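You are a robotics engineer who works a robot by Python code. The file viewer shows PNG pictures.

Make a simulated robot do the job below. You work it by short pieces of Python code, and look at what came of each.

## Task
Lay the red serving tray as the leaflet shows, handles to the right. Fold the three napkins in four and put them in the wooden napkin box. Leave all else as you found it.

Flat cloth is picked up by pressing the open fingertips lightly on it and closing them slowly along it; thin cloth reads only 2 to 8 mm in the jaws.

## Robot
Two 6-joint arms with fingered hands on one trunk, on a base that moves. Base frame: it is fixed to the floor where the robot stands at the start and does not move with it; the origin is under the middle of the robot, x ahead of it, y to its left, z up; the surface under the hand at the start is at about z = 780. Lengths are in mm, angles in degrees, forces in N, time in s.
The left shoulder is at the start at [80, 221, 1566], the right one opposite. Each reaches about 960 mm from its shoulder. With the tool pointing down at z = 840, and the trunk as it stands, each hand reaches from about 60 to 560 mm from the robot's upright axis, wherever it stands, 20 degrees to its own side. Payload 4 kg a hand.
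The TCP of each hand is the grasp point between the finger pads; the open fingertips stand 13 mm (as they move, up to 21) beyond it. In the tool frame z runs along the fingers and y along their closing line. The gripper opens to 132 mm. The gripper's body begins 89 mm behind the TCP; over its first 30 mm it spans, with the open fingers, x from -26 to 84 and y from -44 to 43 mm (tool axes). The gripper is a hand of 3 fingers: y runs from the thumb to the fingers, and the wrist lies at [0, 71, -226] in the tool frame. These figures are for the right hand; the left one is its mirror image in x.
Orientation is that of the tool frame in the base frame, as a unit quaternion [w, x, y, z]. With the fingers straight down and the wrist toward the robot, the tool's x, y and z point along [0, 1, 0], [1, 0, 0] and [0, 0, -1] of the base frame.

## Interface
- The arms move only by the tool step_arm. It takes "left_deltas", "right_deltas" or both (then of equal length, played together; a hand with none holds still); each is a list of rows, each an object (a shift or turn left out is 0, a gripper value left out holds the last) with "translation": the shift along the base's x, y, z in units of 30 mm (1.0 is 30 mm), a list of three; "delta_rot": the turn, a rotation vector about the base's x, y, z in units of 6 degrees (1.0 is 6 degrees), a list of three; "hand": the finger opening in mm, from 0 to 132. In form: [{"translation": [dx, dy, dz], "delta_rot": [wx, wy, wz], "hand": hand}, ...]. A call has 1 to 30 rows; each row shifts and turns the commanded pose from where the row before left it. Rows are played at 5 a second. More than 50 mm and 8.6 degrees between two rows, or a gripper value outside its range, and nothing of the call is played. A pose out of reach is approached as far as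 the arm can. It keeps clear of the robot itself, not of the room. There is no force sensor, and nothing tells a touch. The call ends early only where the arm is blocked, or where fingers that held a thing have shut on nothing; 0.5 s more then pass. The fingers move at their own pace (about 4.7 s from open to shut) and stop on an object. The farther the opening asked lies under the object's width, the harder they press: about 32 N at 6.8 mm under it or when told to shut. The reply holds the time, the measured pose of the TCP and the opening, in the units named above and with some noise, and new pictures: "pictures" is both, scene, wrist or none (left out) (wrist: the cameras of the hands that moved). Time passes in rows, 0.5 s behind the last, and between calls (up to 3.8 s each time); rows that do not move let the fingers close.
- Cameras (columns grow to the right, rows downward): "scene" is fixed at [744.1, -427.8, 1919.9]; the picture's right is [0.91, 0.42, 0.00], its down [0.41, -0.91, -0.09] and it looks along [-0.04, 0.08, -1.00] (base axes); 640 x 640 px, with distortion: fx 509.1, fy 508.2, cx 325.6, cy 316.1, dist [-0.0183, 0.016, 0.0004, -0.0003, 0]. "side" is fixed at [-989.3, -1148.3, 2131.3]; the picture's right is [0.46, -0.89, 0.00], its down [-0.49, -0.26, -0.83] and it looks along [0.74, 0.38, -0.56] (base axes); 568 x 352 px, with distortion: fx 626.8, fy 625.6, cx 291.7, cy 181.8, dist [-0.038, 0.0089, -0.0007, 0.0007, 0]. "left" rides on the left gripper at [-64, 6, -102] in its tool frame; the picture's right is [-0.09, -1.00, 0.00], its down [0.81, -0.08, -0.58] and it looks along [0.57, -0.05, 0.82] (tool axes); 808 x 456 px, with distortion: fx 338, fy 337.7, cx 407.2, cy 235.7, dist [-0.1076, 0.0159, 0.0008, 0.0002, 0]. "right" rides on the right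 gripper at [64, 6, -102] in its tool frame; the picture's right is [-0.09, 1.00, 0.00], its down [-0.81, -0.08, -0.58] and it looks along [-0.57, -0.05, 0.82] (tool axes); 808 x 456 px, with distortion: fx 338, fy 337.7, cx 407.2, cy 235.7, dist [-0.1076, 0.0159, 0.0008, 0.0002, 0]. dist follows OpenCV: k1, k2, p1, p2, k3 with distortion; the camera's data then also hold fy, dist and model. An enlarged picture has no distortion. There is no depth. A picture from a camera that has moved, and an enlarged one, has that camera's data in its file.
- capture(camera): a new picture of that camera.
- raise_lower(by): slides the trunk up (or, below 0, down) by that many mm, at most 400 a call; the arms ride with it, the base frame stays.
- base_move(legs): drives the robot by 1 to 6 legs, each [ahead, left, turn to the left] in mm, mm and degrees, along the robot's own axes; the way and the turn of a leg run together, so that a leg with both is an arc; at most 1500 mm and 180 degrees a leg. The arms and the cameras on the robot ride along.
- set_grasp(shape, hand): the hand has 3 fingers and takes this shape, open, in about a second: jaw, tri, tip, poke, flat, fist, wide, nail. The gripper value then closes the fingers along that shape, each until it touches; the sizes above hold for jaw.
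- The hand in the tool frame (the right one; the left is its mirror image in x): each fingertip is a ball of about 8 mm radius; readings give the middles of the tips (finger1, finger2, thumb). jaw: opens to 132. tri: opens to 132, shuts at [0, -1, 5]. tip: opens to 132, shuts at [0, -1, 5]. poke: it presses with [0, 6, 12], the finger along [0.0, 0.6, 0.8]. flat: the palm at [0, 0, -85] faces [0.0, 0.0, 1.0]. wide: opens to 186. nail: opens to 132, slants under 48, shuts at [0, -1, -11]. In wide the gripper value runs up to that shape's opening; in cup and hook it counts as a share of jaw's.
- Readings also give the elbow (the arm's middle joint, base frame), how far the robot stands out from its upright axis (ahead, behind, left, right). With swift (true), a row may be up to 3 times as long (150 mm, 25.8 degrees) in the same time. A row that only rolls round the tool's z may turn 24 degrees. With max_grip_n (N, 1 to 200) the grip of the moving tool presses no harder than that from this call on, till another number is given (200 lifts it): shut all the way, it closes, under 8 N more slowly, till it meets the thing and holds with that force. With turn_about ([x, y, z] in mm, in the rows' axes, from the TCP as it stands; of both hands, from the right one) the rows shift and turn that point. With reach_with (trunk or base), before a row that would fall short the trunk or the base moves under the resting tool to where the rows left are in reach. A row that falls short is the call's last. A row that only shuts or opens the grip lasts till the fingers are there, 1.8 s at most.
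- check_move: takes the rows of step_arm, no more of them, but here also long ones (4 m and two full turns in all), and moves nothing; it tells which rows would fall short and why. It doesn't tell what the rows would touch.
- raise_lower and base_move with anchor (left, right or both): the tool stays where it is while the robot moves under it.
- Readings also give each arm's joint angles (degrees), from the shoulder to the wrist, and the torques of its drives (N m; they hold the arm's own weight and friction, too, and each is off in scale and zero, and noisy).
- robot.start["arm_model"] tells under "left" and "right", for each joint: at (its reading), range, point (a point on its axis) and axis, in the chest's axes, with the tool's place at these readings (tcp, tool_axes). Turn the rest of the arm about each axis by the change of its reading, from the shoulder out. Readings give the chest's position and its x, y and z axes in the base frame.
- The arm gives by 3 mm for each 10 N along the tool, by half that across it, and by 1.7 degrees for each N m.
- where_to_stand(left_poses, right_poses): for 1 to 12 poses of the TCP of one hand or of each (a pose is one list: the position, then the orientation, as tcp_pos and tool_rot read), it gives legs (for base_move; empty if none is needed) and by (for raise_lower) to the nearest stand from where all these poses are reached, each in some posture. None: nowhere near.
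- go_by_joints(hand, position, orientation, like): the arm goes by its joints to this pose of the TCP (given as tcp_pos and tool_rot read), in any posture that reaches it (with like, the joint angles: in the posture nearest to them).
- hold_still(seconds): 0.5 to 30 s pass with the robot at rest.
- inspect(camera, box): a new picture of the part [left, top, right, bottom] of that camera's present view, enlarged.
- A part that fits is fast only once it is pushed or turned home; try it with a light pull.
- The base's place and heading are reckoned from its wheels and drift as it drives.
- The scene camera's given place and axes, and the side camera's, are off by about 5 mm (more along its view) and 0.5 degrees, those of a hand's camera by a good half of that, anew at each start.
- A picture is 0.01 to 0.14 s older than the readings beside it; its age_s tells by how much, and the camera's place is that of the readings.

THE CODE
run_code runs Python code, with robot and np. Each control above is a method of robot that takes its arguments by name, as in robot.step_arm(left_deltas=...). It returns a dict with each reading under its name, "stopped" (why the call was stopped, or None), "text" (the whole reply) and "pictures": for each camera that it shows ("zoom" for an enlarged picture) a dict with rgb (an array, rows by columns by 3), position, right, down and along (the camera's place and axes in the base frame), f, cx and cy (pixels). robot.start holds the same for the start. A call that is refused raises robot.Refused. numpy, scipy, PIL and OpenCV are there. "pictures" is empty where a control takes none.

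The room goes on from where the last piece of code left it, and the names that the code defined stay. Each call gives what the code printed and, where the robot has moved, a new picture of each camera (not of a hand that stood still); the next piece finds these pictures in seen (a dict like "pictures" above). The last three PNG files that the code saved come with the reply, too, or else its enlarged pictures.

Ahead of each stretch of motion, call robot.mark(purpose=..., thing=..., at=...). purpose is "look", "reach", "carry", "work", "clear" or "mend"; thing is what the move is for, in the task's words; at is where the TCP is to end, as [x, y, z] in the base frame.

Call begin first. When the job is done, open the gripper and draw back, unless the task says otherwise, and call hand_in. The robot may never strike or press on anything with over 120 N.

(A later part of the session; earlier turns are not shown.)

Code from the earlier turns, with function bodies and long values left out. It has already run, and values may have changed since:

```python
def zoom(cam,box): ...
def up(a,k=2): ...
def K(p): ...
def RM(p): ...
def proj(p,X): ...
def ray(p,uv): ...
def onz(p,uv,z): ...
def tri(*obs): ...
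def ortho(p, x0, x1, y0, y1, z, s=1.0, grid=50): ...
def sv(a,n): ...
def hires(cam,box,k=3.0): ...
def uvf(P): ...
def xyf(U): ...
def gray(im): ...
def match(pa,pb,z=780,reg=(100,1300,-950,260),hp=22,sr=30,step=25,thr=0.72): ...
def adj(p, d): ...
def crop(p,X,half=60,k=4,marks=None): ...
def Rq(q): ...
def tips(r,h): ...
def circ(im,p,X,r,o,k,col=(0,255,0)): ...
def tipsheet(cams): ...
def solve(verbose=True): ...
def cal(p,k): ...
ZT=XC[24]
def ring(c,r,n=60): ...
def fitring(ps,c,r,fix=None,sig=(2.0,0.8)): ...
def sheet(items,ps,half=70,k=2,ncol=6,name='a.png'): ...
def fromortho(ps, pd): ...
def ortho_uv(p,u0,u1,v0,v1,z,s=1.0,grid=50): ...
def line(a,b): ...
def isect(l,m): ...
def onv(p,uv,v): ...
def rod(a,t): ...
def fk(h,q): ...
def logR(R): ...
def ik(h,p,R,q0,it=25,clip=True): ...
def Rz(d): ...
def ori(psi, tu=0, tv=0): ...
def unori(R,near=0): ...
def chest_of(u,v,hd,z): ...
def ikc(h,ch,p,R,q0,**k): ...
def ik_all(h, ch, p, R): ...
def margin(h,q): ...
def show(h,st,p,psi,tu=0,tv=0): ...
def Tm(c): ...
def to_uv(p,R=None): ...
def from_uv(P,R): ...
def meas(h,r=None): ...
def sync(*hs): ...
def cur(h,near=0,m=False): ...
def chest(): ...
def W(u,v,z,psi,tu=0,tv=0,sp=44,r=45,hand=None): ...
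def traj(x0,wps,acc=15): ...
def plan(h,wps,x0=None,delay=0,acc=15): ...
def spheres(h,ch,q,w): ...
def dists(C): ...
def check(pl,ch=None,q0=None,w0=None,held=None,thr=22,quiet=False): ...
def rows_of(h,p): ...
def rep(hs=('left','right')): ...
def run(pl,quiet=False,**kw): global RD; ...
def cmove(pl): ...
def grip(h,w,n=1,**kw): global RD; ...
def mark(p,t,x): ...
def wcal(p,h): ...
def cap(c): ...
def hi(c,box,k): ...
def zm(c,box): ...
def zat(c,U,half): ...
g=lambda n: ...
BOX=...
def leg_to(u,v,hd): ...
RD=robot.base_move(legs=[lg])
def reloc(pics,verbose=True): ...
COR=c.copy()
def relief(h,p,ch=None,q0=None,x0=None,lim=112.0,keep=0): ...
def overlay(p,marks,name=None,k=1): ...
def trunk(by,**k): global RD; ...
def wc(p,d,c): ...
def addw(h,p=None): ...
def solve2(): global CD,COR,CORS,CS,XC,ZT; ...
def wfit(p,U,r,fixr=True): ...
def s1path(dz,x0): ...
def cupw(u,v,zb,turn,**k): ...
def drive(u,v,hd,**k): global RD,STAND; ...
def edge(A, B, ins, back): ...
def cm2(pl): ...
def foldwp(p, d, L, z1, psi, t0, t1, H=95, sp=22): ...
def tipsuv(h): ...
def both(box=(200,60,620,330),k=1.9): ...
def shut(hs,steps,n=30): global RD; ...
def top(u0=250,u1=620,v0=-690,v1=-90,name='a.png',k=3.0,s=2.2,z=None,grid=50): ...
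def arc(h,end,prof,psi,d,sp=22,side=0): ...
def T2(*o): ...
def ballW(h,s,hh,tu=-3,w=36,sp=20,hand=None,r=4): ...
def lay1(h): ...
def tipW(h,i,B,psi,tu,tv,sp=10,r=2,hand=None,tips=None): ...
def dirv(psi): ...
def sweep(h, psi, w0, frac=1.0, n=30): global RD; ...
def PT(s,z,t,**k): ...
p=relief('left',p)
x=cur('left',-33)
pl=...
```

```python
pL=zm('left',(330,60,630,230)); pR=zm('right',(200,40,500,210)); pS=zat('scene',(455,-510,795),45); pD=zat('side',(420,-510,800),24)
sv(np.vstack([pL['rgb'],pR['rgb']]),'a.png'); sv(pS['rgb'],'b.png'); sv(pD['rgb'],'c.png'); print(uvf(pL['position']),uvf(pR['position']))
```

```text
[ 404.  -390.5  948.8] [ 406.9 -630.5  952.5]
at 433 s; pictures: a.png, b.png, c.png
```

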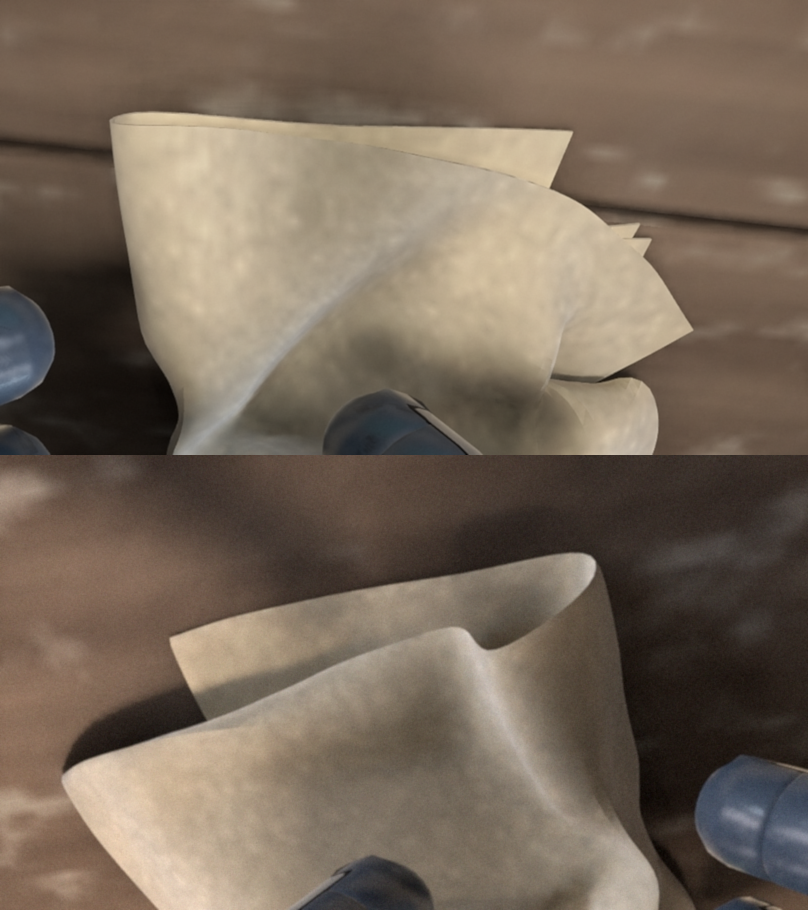

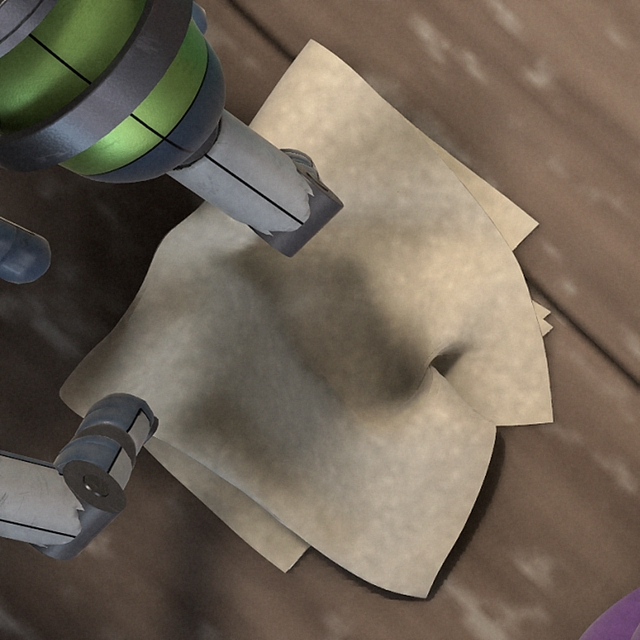

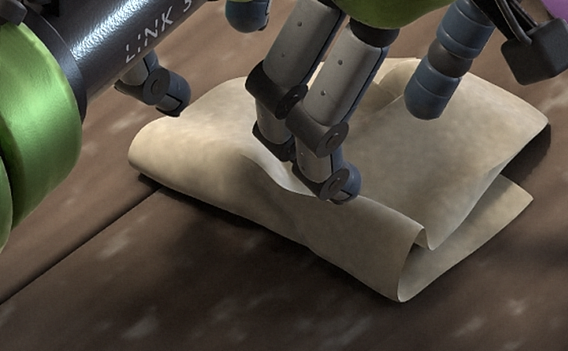

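```python
print('R foot',T2((pR,(590,102)),(pD,(401,301))),T2((pR,(596,112)),(pS,(60,395))))
print('R notch/top',T2((pR,(490,195)),(pD,(420,228))))
print('R bump',T2((pR,(460,173)),(pD,(430,250))))
print('R top corner',T2((pR,(63,323)),(pS,(428,598))),'bottom corner',T2((pR,(170,182)),(pS,(287,572))))
print('L apex',T2((pL,(111,122)),(pS,(310,40))),T2((pL,(111,122)),(pD,(129,152))))
```

```text
R foot (array([ 406.3, -581.7,  792.3]), [0.7, 0.7]) (array([ 406.5, -580.3,  793.9]), [1.5, 1.5])
R notch/top (array([ 425. , -575.9,  814.3]), [0.6, 0.6])
R bump (array([ 431.9, -575.1,  797. ]), [0.3, 0.3])
R top corner (array([ 533.4, -554.2,  781.3]), [0.4, 0.4]) bottom corner (array([ 494.2, -578.5,  779. ]), [0.2, 0.2])
L apex (array([ 390. , -449.1,  798. ]), [0.5, 0.5]) (array([ 389.1, -450.2,  795.7]), [0.5, 0.5])
at 433 s; pictures: none, as the robot has not moved
```

```python
PP={'left':(407.5,-470,-180,-8.5),'right':(421,-553.5,175,8.5)}
pl={h:plan(h,[W(u,v,812,ps,-3,tv,sp=14,r=2),W(u,v,796,ps,-3,tv,sp=5)]) for h,(u,v,ps,tv) in PP.items()}; check(pl); run(pl)
for h in PP: print(tipsuv(h))
both((150,0,700,310))
```

```text
left rows 8 ik err 0.0 margin 52 @0 [-51, -5, 95, -29, -61, -118] max step 3 end [-50, -2, 83, -29, -54, -115]
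right rows 8 ik err 0.0 margin 6 @4 [-6, -20, 101, 0, -44, -166] max step 3 end [-6, -19, 99, 0, -42, -166]
  near: {'l:table': (0, 'tip', 7), 'r:table': (0, 'tip', 7)} arms (1, 'wrist', 'wrist', 0)
left [ 407.3 -470.8  796.7 -179.9   -2.9   -8.8] off [-0.2 -0.8  0.7  0.1  0.1 -0.3] w 41.2 q [-51, -3, 84, -29, -54, -115]
right [ 421.4 -553.   797.1  174.8   -2.8    8.4] off [ 0.4  0.5  1.1 -0.2  0.2 -0.1] w 39.4 q [-7, -20, 99, -1, -42, -164]
t 434.7 chest z 1490.1 stopped None
[[ 379.5 -460.3  791.6]
 [ 378.6 -483.1  795.2]
 [ 436.  -471.6  790.5]]
[[ 392.  -562.7  792.7]
 [ 394.3 -537.7  795.8]
 [ 450.  -555.2  791.9]]
at 435 s; pictures: scene, right, left, side, a.png
```

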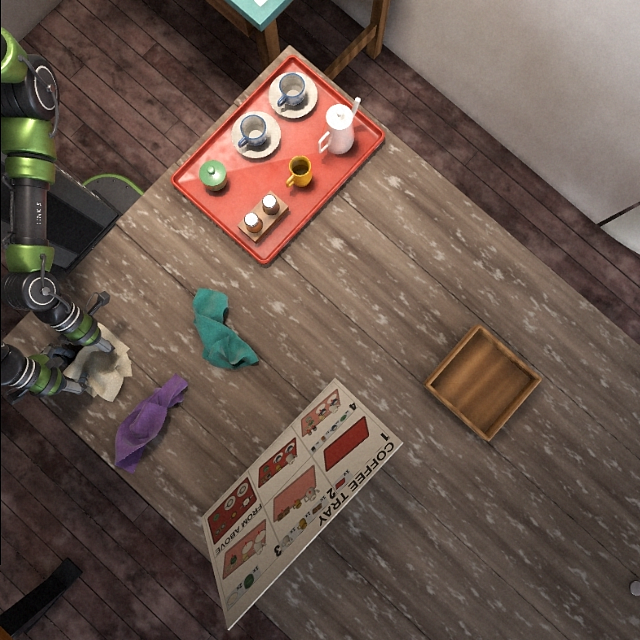

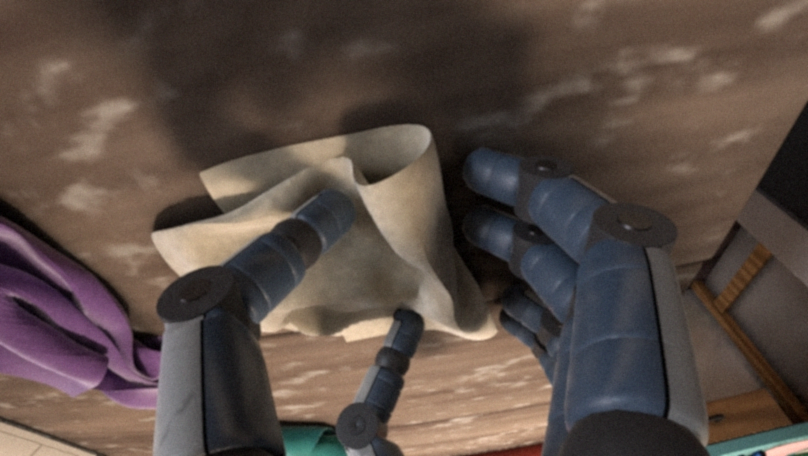

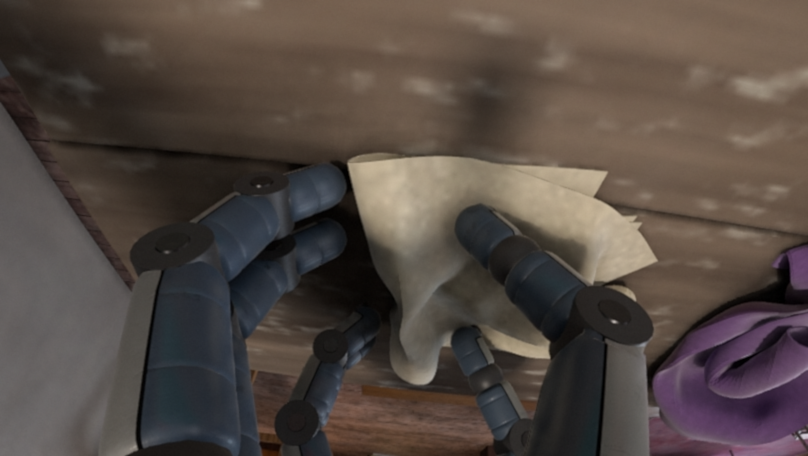

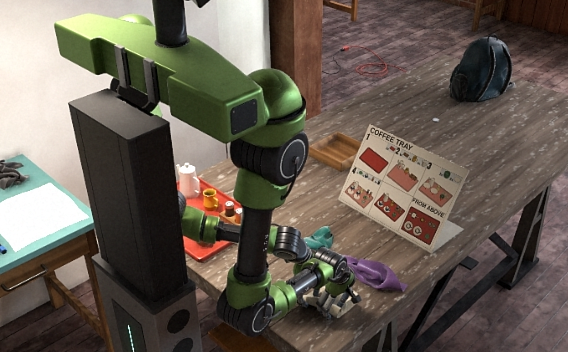

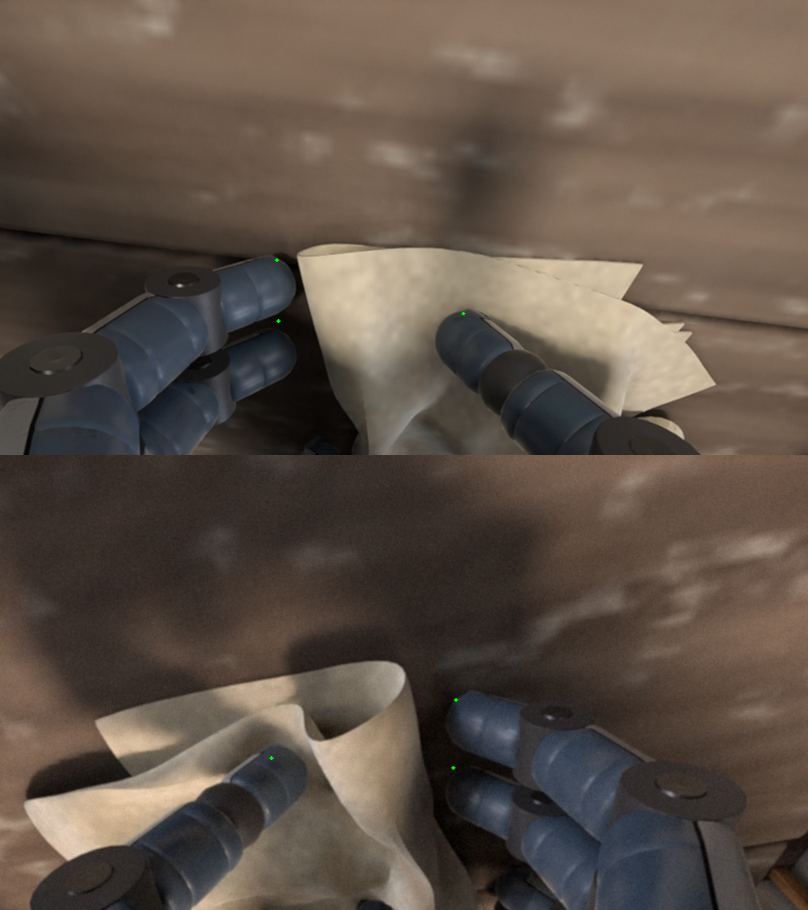

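```python
pl={}
for h,(u,v,ps,tv) in PP.items():
    x=cur(h,ps); d=dirv(ps)
    pl[h]=[(np.r_[x[:2]+d*s,x[2]-dz,x[3:]],w) for s,dz,w in ((1.5,0.3,36.),(3,0.5,32.),(4.5,0.7,28.),(6,0.9,24.),(7.5,1.1,20.),(9,1.3,16.),(10,1.5,12.))]
run(pl,max_grip_n=30)
if not RD['stopped']: shut(['left','right'],[0,0])
both((150,0,700,310)); top(name='b.png',u1=580,u0=330,v0=-640,v1=-390,s=3.5)
```

```text
left [ 397.5 -470.9  794.9 -179.9   -2.9   -8.8] off [-0.  -0.9  0.4  0.1  0.1 -0.3] w 7.4 q [-52, -4, 85, -30, -54, -113]
right [ 411.4 -552.   794.9  174.7   -2.8    8.4] off [ 0.3  0.6  0.4 -0.3  0.2 -0.1] w 9.0 q [-7, -21, 100, -2, -42, -163]
t 436.7 chest z 1490.1 stopped None
[(4.0, [[-12.1, 5.6, 2.2], [12.3, 6.3, 1.7], [0.3, -4.9, 0.7]]), (6.2, [[11.3, 7.1, 2.8], [-12.1, 6.3, 3.8], [0.0, -5.0, -0.1]])] None
left [ 397.8 -470.9  794.9 -179.9   -2.9   -8.8] off [ 0.3 -0.9  0.4  0.1  0.1 -0.3] w 4.0 q [-52, -4, 85, -29, -54, -113]
right [ 411.3 -552.   794.7  174.8   -2.9    8.4] off [ 0.2  0.6  0.2 -0.2  0.1 -0.1] w 6.2 q [-7, -21, 100, -2, -42, -163]
t 438.0 chest z 1490.1 stopped None
at 438 s; pictures: scene, right, left, side, a.png, b.png
```

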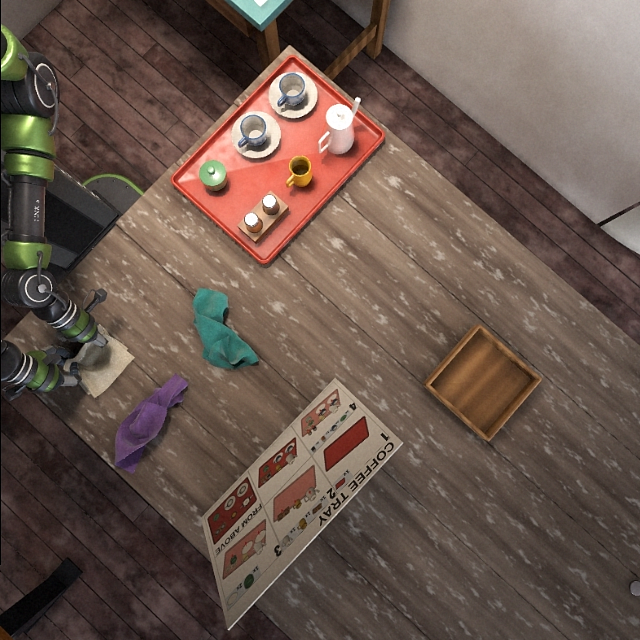

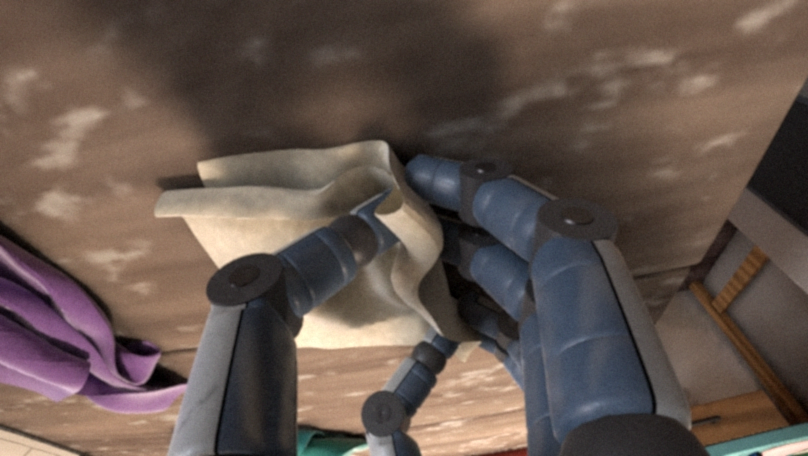

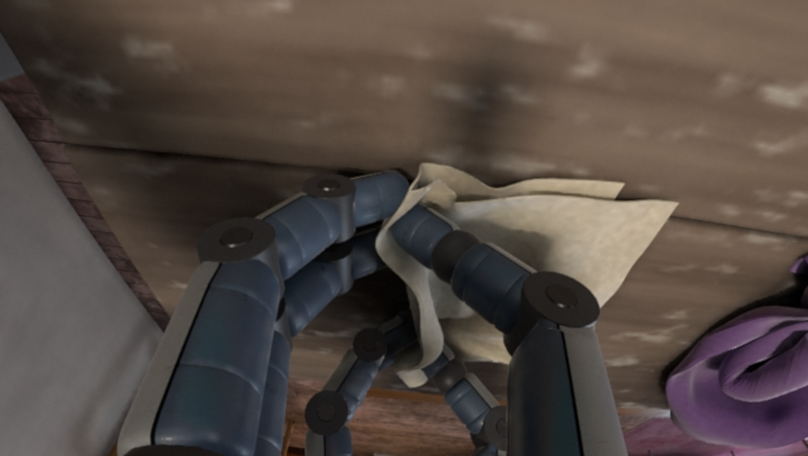

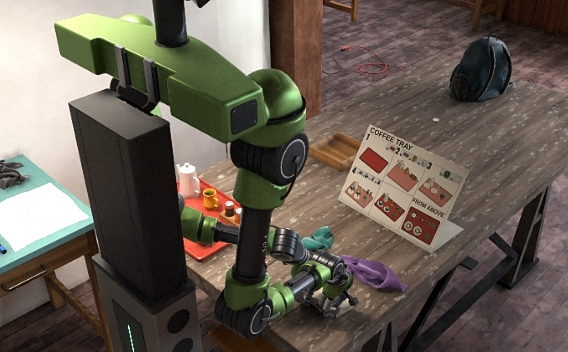

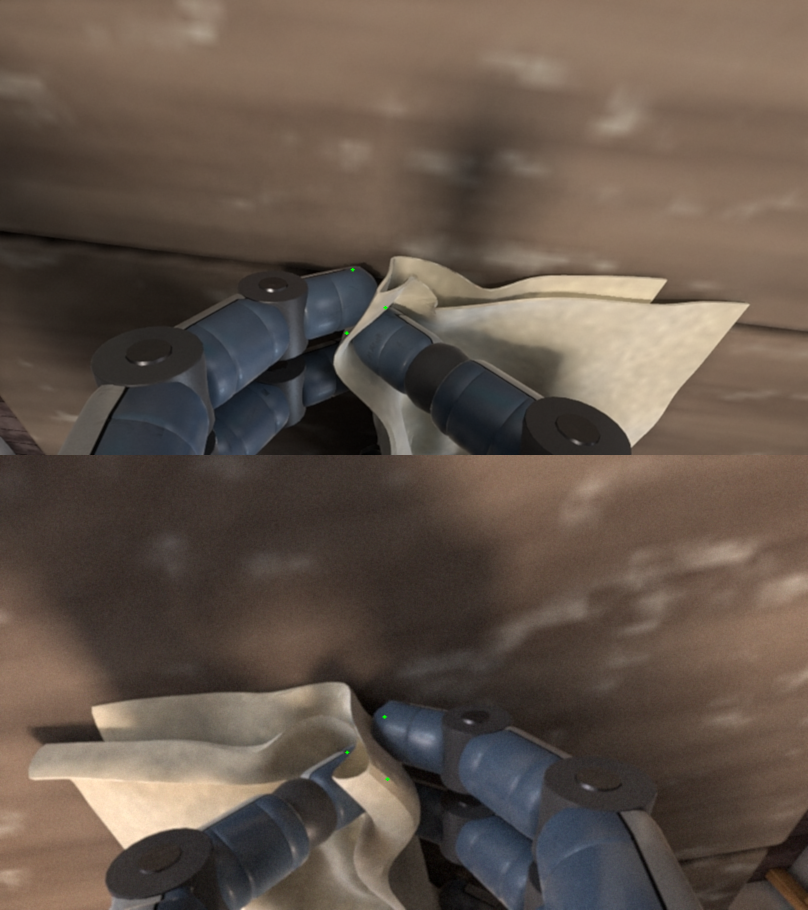

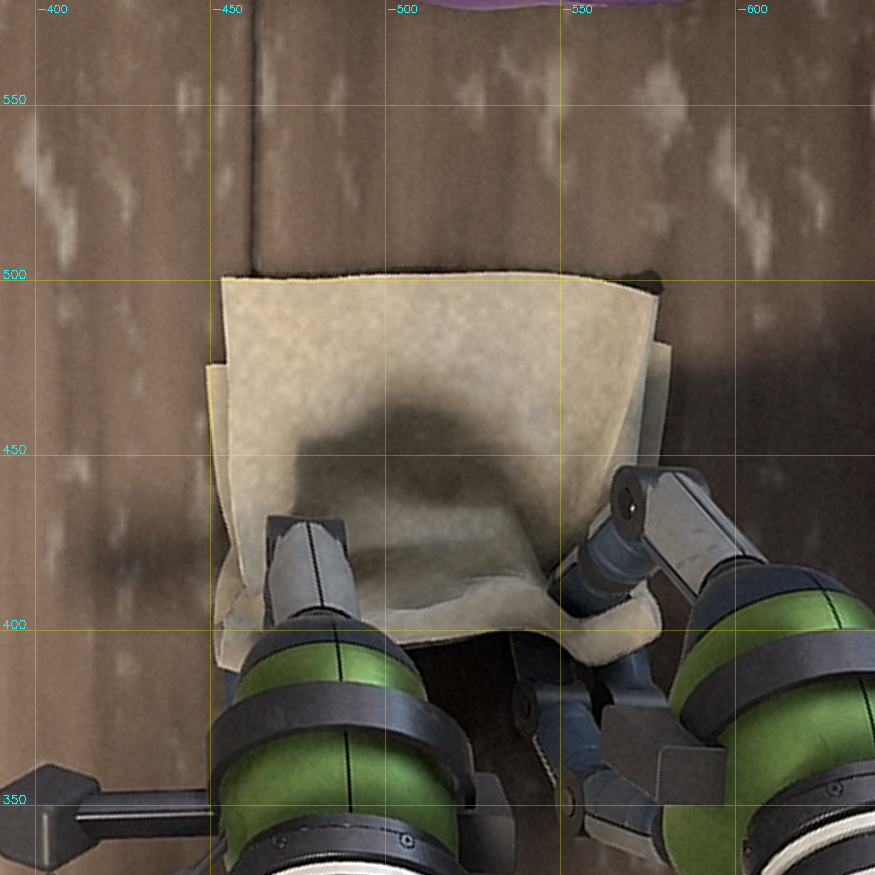

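```python
def mid2():
    L=cur('left',-180); R=cur('right',180); return L,R
def two(wps,half,side,blend=8,x0=None):
    # wps: waypoints of the centre (psi = heading of 'forward', thumbs forward); hands stand +-half across it, leaning `side` degrees apart
    L,R=mid2() if x0 is None else x0
    e=L[:2]-R[:2]; a0=np.degrees(np.arctan2(-e[0],e[1])); c0=np.r_[(L[:3]+R[:3])/2,a0,(L[4:]+R[4:])/2]
    def hands(c):
        n=dirv(c[3]+90)
        return np.r_[c[:2]+n*half,c[2],c[3]-180,c[4:]-n*side],np.r_[c[:2]-n*half,c[2],c[3]+180,c[4:]+n*side]
    l0,r0=hands(c0); dl,dr=L-l0,R-r0
    p=plan('left',wps,x0=c0); out={'left':[],'right':[]}
    for i,(c,w) in enumerate(p):
        k=max(0,1-(i+1)/blend); l,r=hands(c); out['left'].append((l+k*dl,w)); out['right'].append((r+k*dr,w))
    return out
pl=two([W(420,-508,850,4,5,0,sp=14,r=20),W(470,-470,940,0,10,0,sp=24,r=40),W(570,-386,1040,0,18,0,sp=30)],42.5,8.5,blend=10)
check(pl); cm2(pl)
mark('carry','beige napkin',(1080,13,815)); run(pl)
both((150,0,700,310)); sv(zat('side',(570,-386,980),36)['rgb'],'c.png'); sv(zat('scene',(570,-386,980),60)['rgb'],'b.png')
```

```text
left rows 17 ik err 0.0 margin 21 @16 [-26, -3, 119, -18, -60, -151] max step 4 end [-26, -3, 119, -18, -60, -151]
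right rows 17 ik err 0.0 margin 6 @0 [-6, -21, 100, 0, -41, -166] max step 3 end [-25, -3, 119, -18, -60, -151]
  near: {'l:table': (4, 'tip', 0), 'r:table': (4, 'tip', 0)} arms (1, 'wrist', 'wrist', 0)
every row is in reach
left fingertips at the last pose, as now bent (base frame): [[445.0, -483.0, 1034.0], [437.0, -505.0, 1037.0], [450.0, -496.0, 1041.0]]
right fingertips at the last pose, as now bent (base frame): [[413.0, -584.0, 1033.0], [420.0, -562.0, 1037.0], [426.0, -577.0, 1042.0]]
left [ 569.7 -343.7 1039.7 -180.    17.7   -8.7] off [-0.3 -0.2 -0.3 -0.  -0.3 -0.2] w 4.0 q [-26, -3, 119, -18, -61, -151]
right [ 570.2 -427.1 1040.3  180.2   17.6    8.8] off [ 0.2  1.4  0.3  0.2 -0.4  0.3] w 6.2 q [-26, -3, 120, -18, -61, -150]
t 441.9 chest z 1490.1 stopped None
at 442 s; pictures: scene, right, left, side, a.png, c.png, b.png
```

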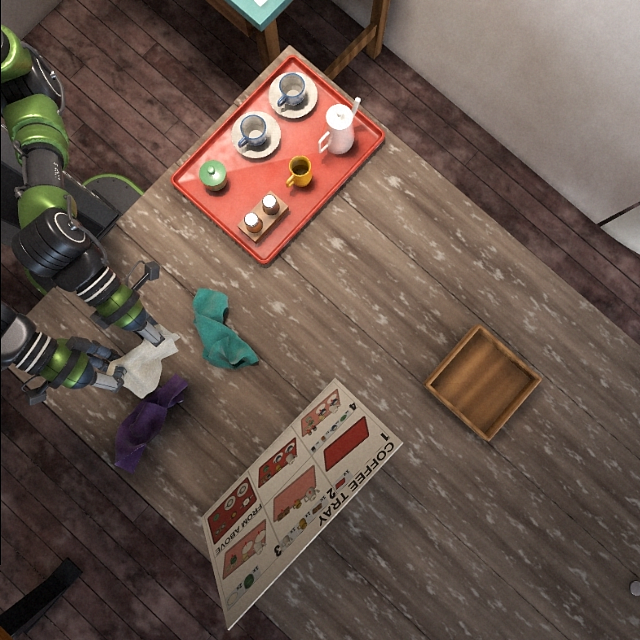

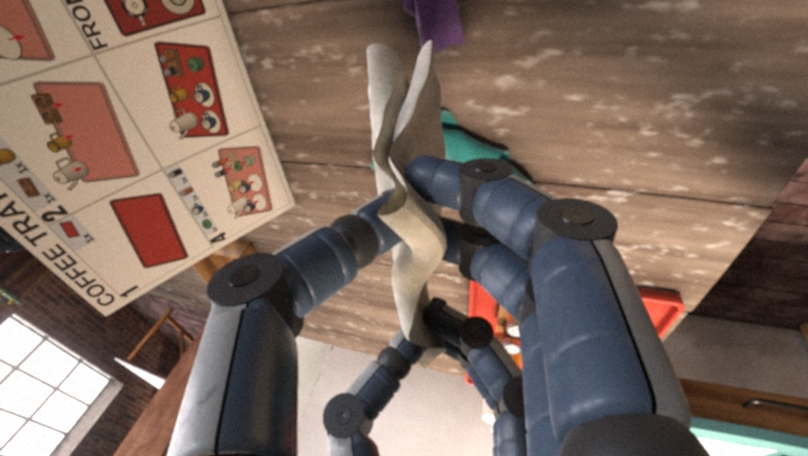

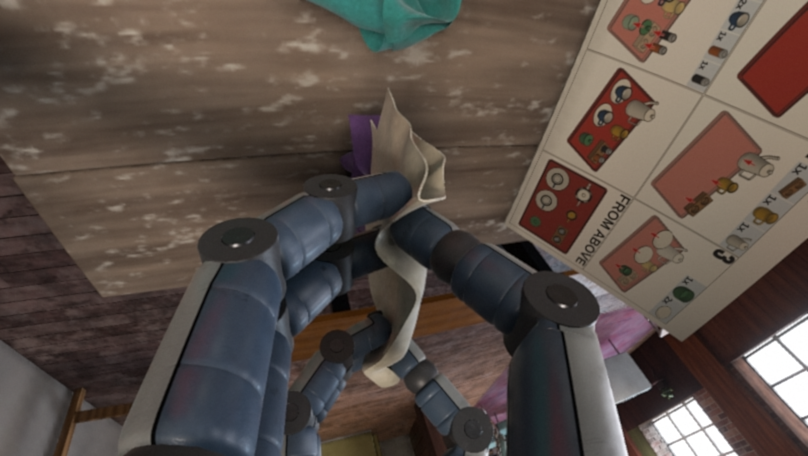

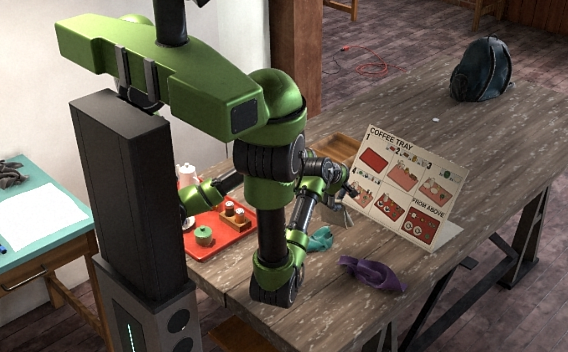

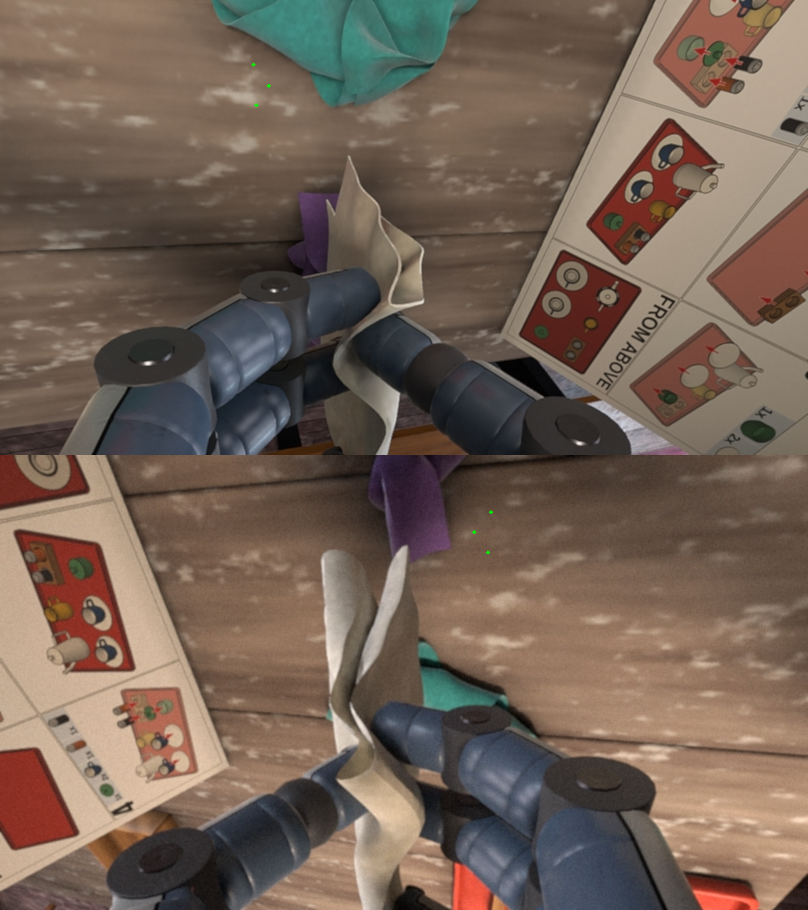

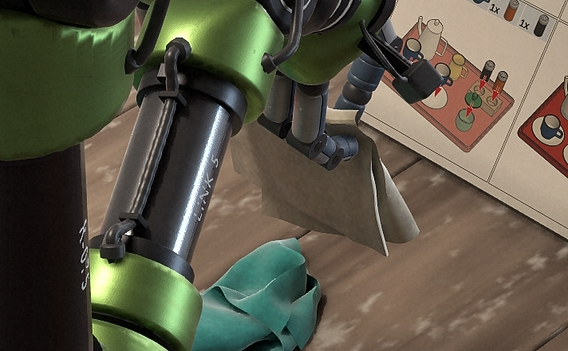

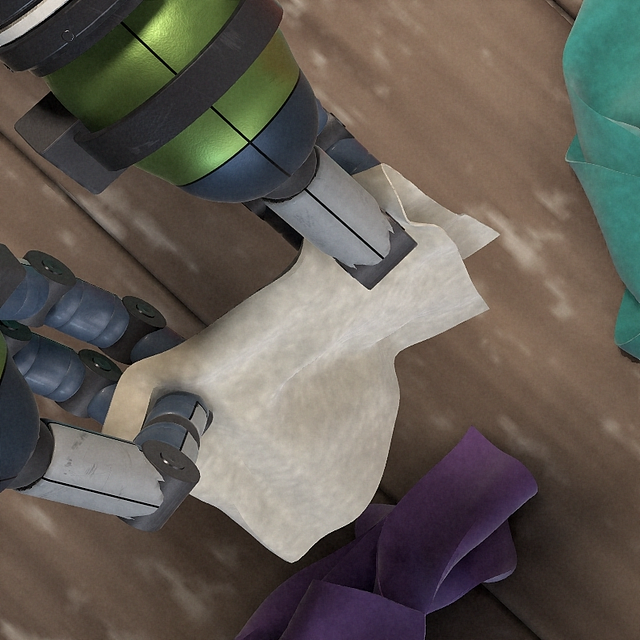

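```python
c0=chest()[0]; print(c0)
L,R=mid2()
for s in (0.5,0.75,1):
    dv=np.array([222,10])-c0[:2]; sh=np.r_[dv*s,0,0,0,0]
    check({'left':[(L+sh,None)],'right':[(R+sh,None)]},ch=chest_of(*(c0[:2]+dv*s),0,c0[2]))
drive(222,10,0); print(RD['stopped'])
addw('left'); addw('right'); solve2(); sync(); rep(); print(chest())
```

```text
[  47.3 -387.4 1490.1]
left rows 1 ik err 0.0 margin 22 @0 [-26, -3, 119, -19, -60, -150] max step 1 end [-26, -3, 119, -19, -60, -150]
right rows 1 ik err 0.0 margin 22 @0 [-26, -3, 119, -19, -60, -150] max step 1 end [-26, -3, 119, -19, -60, -150]
  near: {} arms (3, 'wrist', 'wrist', 0)
left rows 1 ik err 0.0 margin 22 @0 [-26, -3, 119, -19, -60, -150] max step 1 end [-26, -3, 119, -19, -60, -150]
right rows 1 ik err 0.0 margin 22 @0 [-26, -3, 119, -19, -60, -150] max step 1 end [-26, -3, 119, -19, -60, -150]
  near: {} arms (3, 'wrist', 'wrist', 0)
left rows 1 ik err 0.0 margin 22 @0 [-26, -3, 119, -19, -60, -150] max step 1 end [-26, -3, 119, -19, -60, -150]
right rows 1 ik err 0.0 margin 22 @0 [-26, -3, 119, -19, -60, -150] max step 1 end [-26, -3, 119, -19, -60, -150]
  near: {} arms (3, 'wrist', 'wrist', 0)
left [ 751.2   47.1 1039.7  179.5   17.6   -8.7] off [0. 0. 0. 0. 0. 0.] w 4.0 q [-26, -3, 119, -18, -61, -151]
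right [ 751.3  -36.1 1040.1  180.    17.7    8.6] off [0. 0. 0. 0. 0. 0.] w 6.2 q [-26, -3, 120, -18, -61, -151]
t 446.3 chest z 1490.1 stopped None
[ 228.3    6.7 1490.1] [215.0, -56.9, -16.9]
None
left matches 138
right matches 82
[(77, [-0.3, -0.0], np.float64(0.4)), (70, [0.3, -0.2], np.float64(0.4)), (90, [-1.0, 0.2], np.float64(0.6)), (28, [-0.2, -0.7], np.float64(0.4)), (46, [0.6, -0.0], np.float64(0.5)), (11, [1.6, 0.3], np.float64(0.8)), (34, [0.3, -0.1], np.float64(0.2)), (186, [-0.7, 0.5], np.float64(0.6)), (96, [-0.4, -0.0], np.float64(0.4)), (37, [0.3, 0.1], np.float64(0.4)), (138, [-0.2, 0.2], np.float64(0.5)), (82, [0.4, -0.2], np.float64(0.3))]
Traceback (most recent call last):
  File "code142", line 7, in <module>
    addw('left'); addw('right'); solve2(); sync(); rep(); print(chest())
                                 ~~~~~~^^
  File "code28", line 25, in solve2
    XC=x[:25]; CORS=[np.zeros(3)]+list(x[25:].reshape(-1,3)); COR=CORS[STAND].copy(); ZT=x[24]; CS,CD=cal(HS,'scene'),cal(HD,'side'); BASECAM.update({k:cal(S0[k],k) for k in ('scene','side')})
                                                                                                                                                            ~~^^^
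IndexError: only integers, slices (`:`), ellipsis (`...`), numpy.newaxis (`None`) and integer or boolean arrays are valid indices
at 447 s; pictures: scene, right, left, side, 766_zoom.png, 767_zoom.png, 768_zoom.png
```

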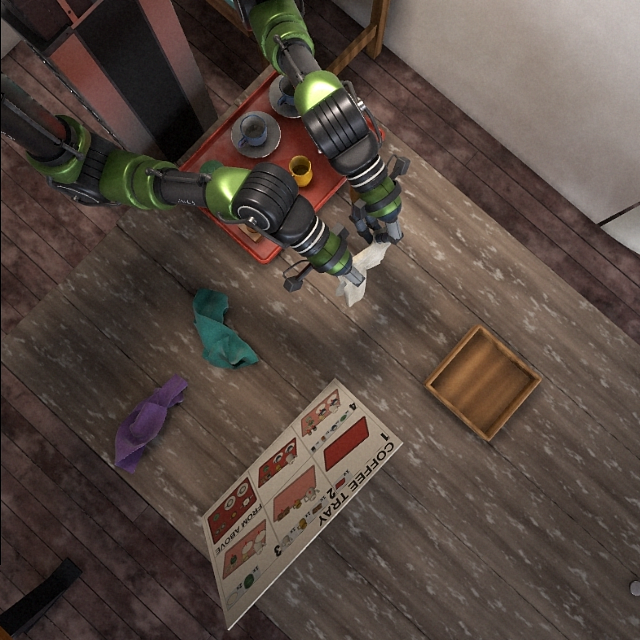

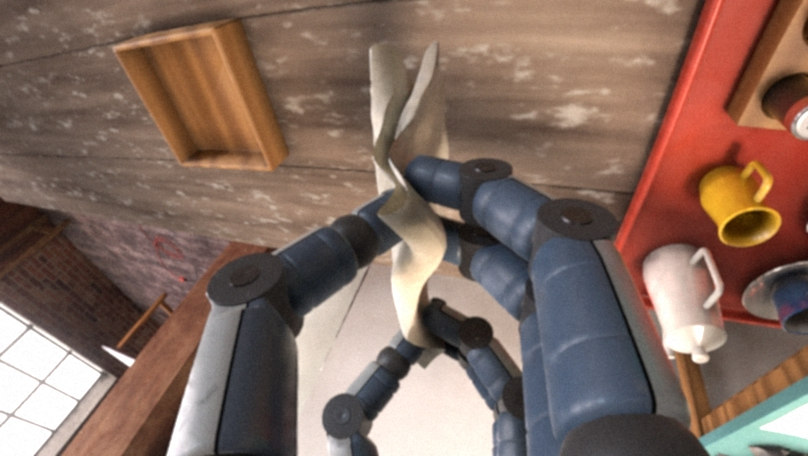

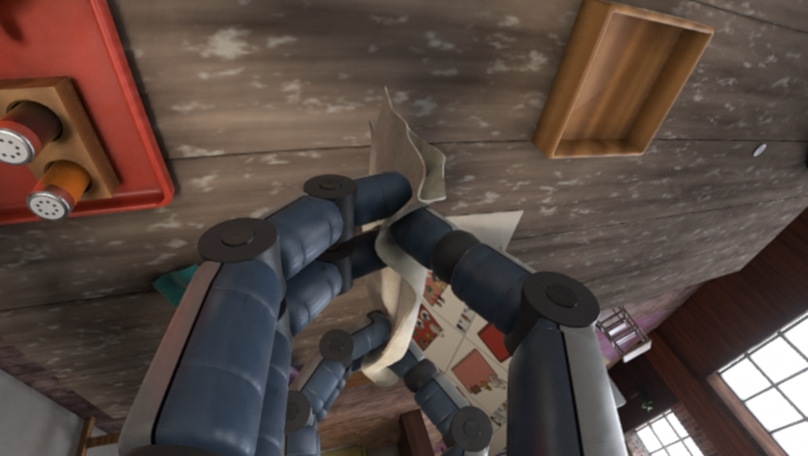

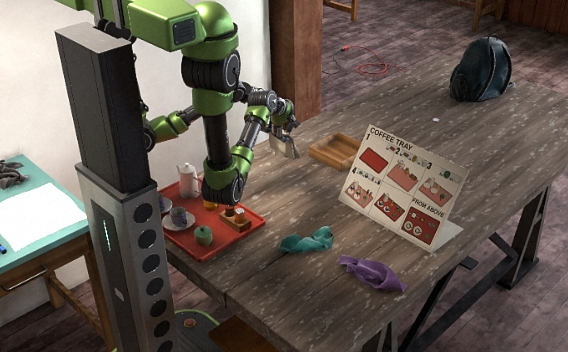

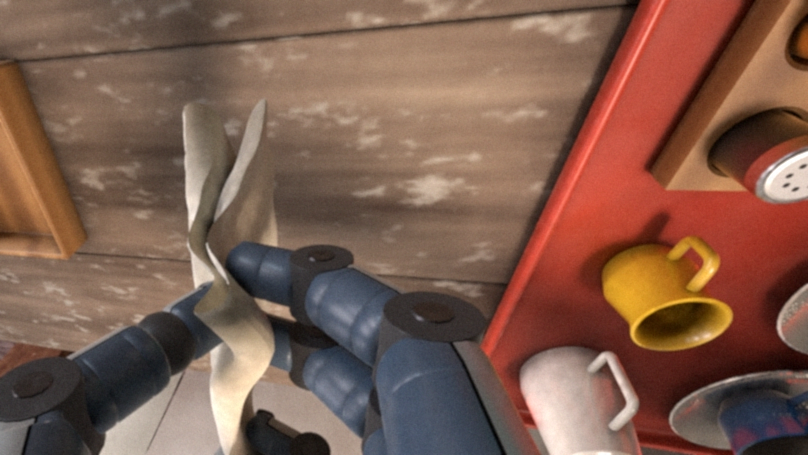

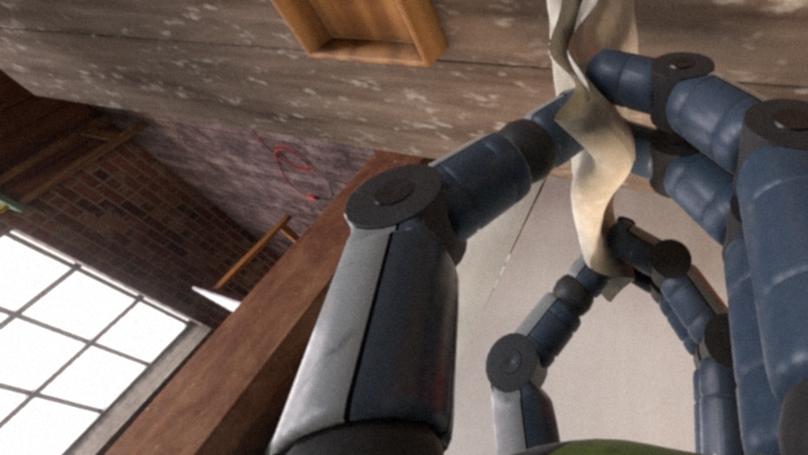

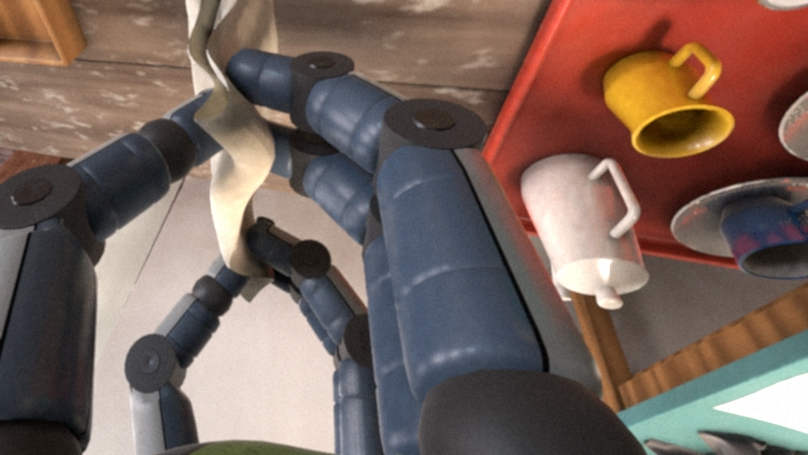

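```python
import types
def names(co):
    s=set(co.co_names)
    for c in co.co_consts:
        if isinstance(c,types.CodeType): s|=names(c)
    return s
used={}
for k,v in list(globals().items()):
    if isinstance(v,types.FunctionType) and v.__globals__ is globals():
        for n in names(v.__code__):
            if n in globals() and not callable(globals()[n]) and not isinstance(globals()[n],types.ModuleType): used.setdefault(n,[]).append(k)
print({k:v[:4] for k,v in used.items()})
S0=robot.start['pictures']; print(S0.keys())
solve2(); sync(); rep(); print(chest(),COR,ZT)
```

```text
{'robot': ['zoom', 'run', 'cmove', 'grip'], 'T': ['proj', 'match', 'adj', 'solve'], 'TH': ['uvf', 'xyf', 'to_uv', 'from_uv'], 'XC': ['solve', 'cal', 'solve2'], 'OB': ['solve', 'solve2'], 'MT': ['solve'], 'SIG': ['solve', 'solve2'], 'KEYS': ['solve', 'cal', 'solve2'], 'x': ['solve', 'fitring', 'reloc', 'solve2'], 'CD': ['fromortho', 'solve2'], 'CS': ['fromortho', 'reloc', 'addw', 'solve2'], 'ZT': ['fromortho', 'reloc', 'addw', 'solve2'], 'MOD': ['fk', 'ik', 'ik_all', 'margin'], 'R0': ['ori', 'mark'], 'COR': ['to_uv', 'from_uv', 'wcal', 'solve2'], 'RD': ['meas', 'chest', 'check', 'rep'], 'CMD': ['sync', 'cur', 'rows_of', 'run'], 'SC': ['traj'], 'BOX': ['dists'], 'OBJ': ['dists'], 'JI': ['check', 'rep', 'relief'], 'BASECAM': ['zat', 'solve2', 'top'], 'G': ['g'], 'WM': ['addw', 'solve2'], 'STAND': ['addw', 'solve2', 'drive'], 'HS': ['solve2'], 'ZPRI': ['solve2'], 'HD': ['solve2'], 'CORS': ['solve2', 'drive'], 'mD': ['solve2'], 'S0': ['solve2', 'PT'], 'offg': ['cupw'], 'Rg': ['cupw'], 'PS': ['ballW', 'lay1'], 'HE': ['ballW'], 'VB': ['lay1'], 'd': ['PT'], 'al': ['PT']}
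dict_keys(['scene', 'right', 'left', 'side'])
[(77, [-0.3, -0.0], np.float64(0.4)), (70, [0.3, -0.2], np.float64(0.4)), (90, [-1.0, 0.2], np.float64(0.6)), (28, [-0.2, -0.7], np.float64(0.4)), (46, [0.6, -0.0], np.float64(0.5)), (11, [1.6, 0.3], np.float64(0.8)), (34, [0.3, -0.1], np.float64(0.2)), (186, [-0.7, 0.5], np.float64(0.6)), (96, [-0.4, -0.0], np.float64(0.4)), (37, [0.3, 0.1], np.float64(0.4)), (138, [-0.2, 0.2], np.float64(0.5)), (82, [0.4, -0.2], np.float64(0.3))]
scene [-7.0, -7.28, -5.16, 0.34, 0.45, 0.03]
side [-1.37, 1.19, 8.08, -0.01, 0.29, 0.06]
left [2.32, -1.45, -1.21, 0.21, 0.03, -0.12]
right [0.82, 2.19, -1.74, -0.27, -0.23, 0.12]
z 782.0 cor [[0.93, -1.23, 0.18], [-0.72, -0.9, -0.03], [1.42, 3.97, -0.34]]
left [ 751.9   48.2 1039.7  179.2   17.6   -8.8] off [0. 0. 0. 0. 0. 0.] w 4.0 q [-26, -3, 119, -18, -61, -151]
right [ 751.7  -35.  1040.1  179.7   17.7    8.5] off [0. 0. 0. 0. 0. 0.] w 6.2 q [-26, -3, 120, -18, -61, -151]
t 446.3 chest z 1490.1 stopped None
(array([ 228.9,   10.5, 1490.1]), array([[ 1.,  0.,  0.],
       [-0.,  1.,  0.],
       [-0., -0.,  1.]])) [ 1.4  4.  -0.3] 782.0477523001634
at 447 s; pictures: none, as the robot has not moved
```

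```python
pS=zat('scene',(1109,13,810),65); pL=zm('left',(470,0,770,170)); pR=zm('right',(60,10,360,180))
sv(pS['rgb'],'a.png'); sv(np.vstack([pL['rgb'],pR['rgb']]),'b.png')
sv(ortho_uv(pS,990,1230,-105,135,825,3.5,20),'c.png')
for h,qs in (('right',[(481,170),(572,218),(246,277),(352,236)]),):
    p=cap(h); P_,R_=meas(h)
    for q in qs:
        r=R_.T@ray(p,q)[0]; o_=R_.T@(p['position']-P_)
        for xx in ((22,) if q[0]>400 else (10,)): print(q,(o_+r*(xx-o_[0])/r[0]).round(1))
```

```text
(481, 170) [ 22.   26.5 -15.7]
(572, 218) [ 22.   42.  -44.1]
(246, 277) [ 10.  -39.3 -41.7]
(352, 236) [ 10.  -12.4 -26.7]
at 447 s; pictures: a.png, b.png, c.png
```

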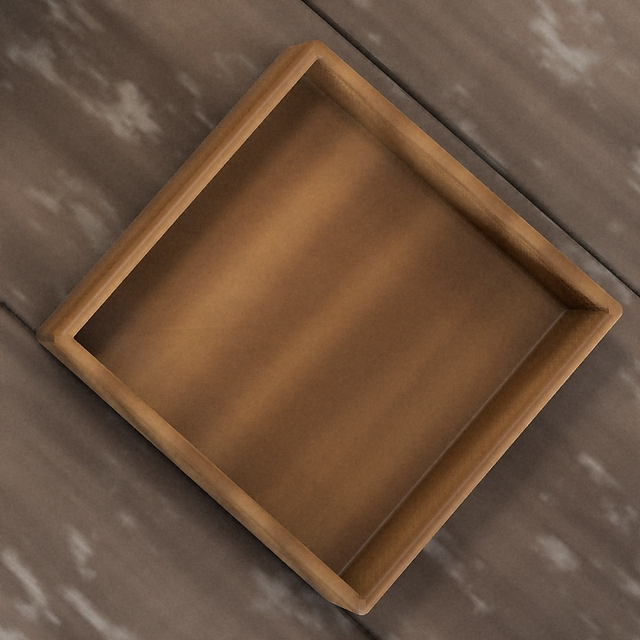

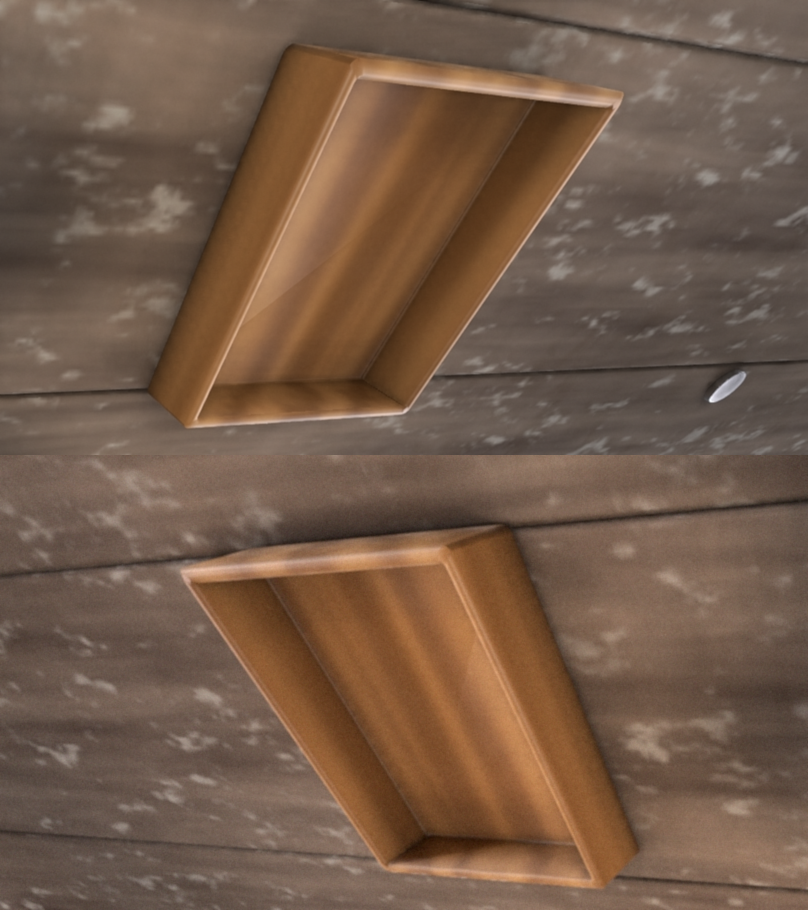

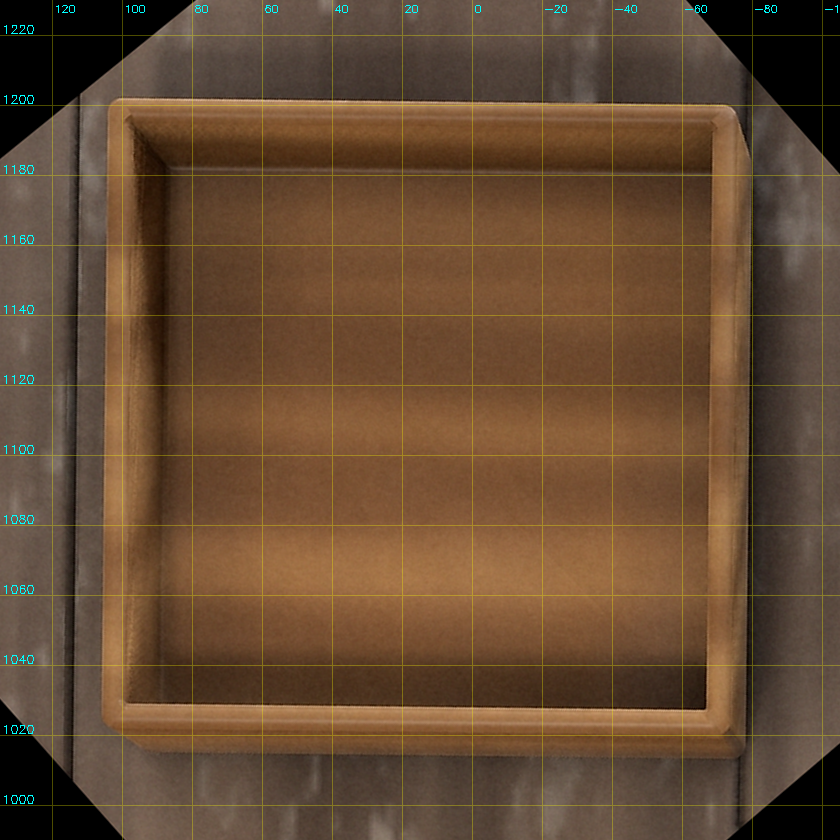

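```python
print('NL',T2((pS,(317,59)),(pL,(358,80)),(pR,(590,877-455))))
print('NR',T2((pS,(74,338)),(pL,(198,419)),(pR,(443,562-455))))
print('FL',T2((pS,(610,311)),(pL,(613,106)),(pR,(391,864-455))))
print('FR',T2((pS,(359,597)),(pL,(404,408)),(pR,(191,582-455))))
print('floor FL',T2((pS,(567,309)),(pR,(426,835-455))))
print('floor FR',uvf(onz(pL,(363,379),788)),uvf(onz(pL,(363,379),786)))
print(BOX['box'],BOX['leaflet'])
S_=spheres.__code__; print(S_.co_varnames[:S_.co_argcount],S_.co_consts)
```

```text
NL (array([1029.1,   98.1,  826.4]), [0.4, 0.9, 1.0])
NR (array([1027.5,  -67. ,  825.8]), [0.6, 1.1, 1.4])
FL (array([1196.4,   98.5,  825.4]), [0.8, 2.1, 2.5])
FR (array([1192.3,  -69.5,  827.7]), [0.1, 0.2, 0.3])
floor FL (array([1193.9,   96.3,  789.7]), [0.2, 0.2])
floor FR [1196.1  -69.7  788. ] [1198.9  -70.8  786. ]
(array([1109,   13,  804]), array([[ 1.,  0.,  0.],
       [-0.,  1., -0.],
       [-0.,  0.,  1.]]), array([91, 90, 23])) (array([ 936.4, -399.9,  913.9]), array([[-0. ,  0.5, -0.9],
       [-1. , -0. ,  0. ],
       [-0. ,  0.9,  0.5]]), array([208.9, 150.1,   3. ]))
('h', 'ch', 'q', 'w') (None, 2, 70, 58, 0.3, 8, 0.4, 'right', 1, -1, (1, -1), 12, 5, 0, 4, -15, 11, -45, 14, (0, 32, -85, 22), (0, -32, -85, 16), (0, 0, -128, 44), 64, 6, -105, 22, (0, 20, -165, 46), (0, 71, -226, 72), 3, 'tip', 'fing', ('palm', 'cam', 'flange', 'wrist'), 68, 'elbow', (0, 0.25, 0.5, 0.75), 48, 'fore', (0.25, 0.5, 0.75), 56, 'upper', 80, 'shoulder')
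at 447 s; pictures: none, as the robot has not moved
```

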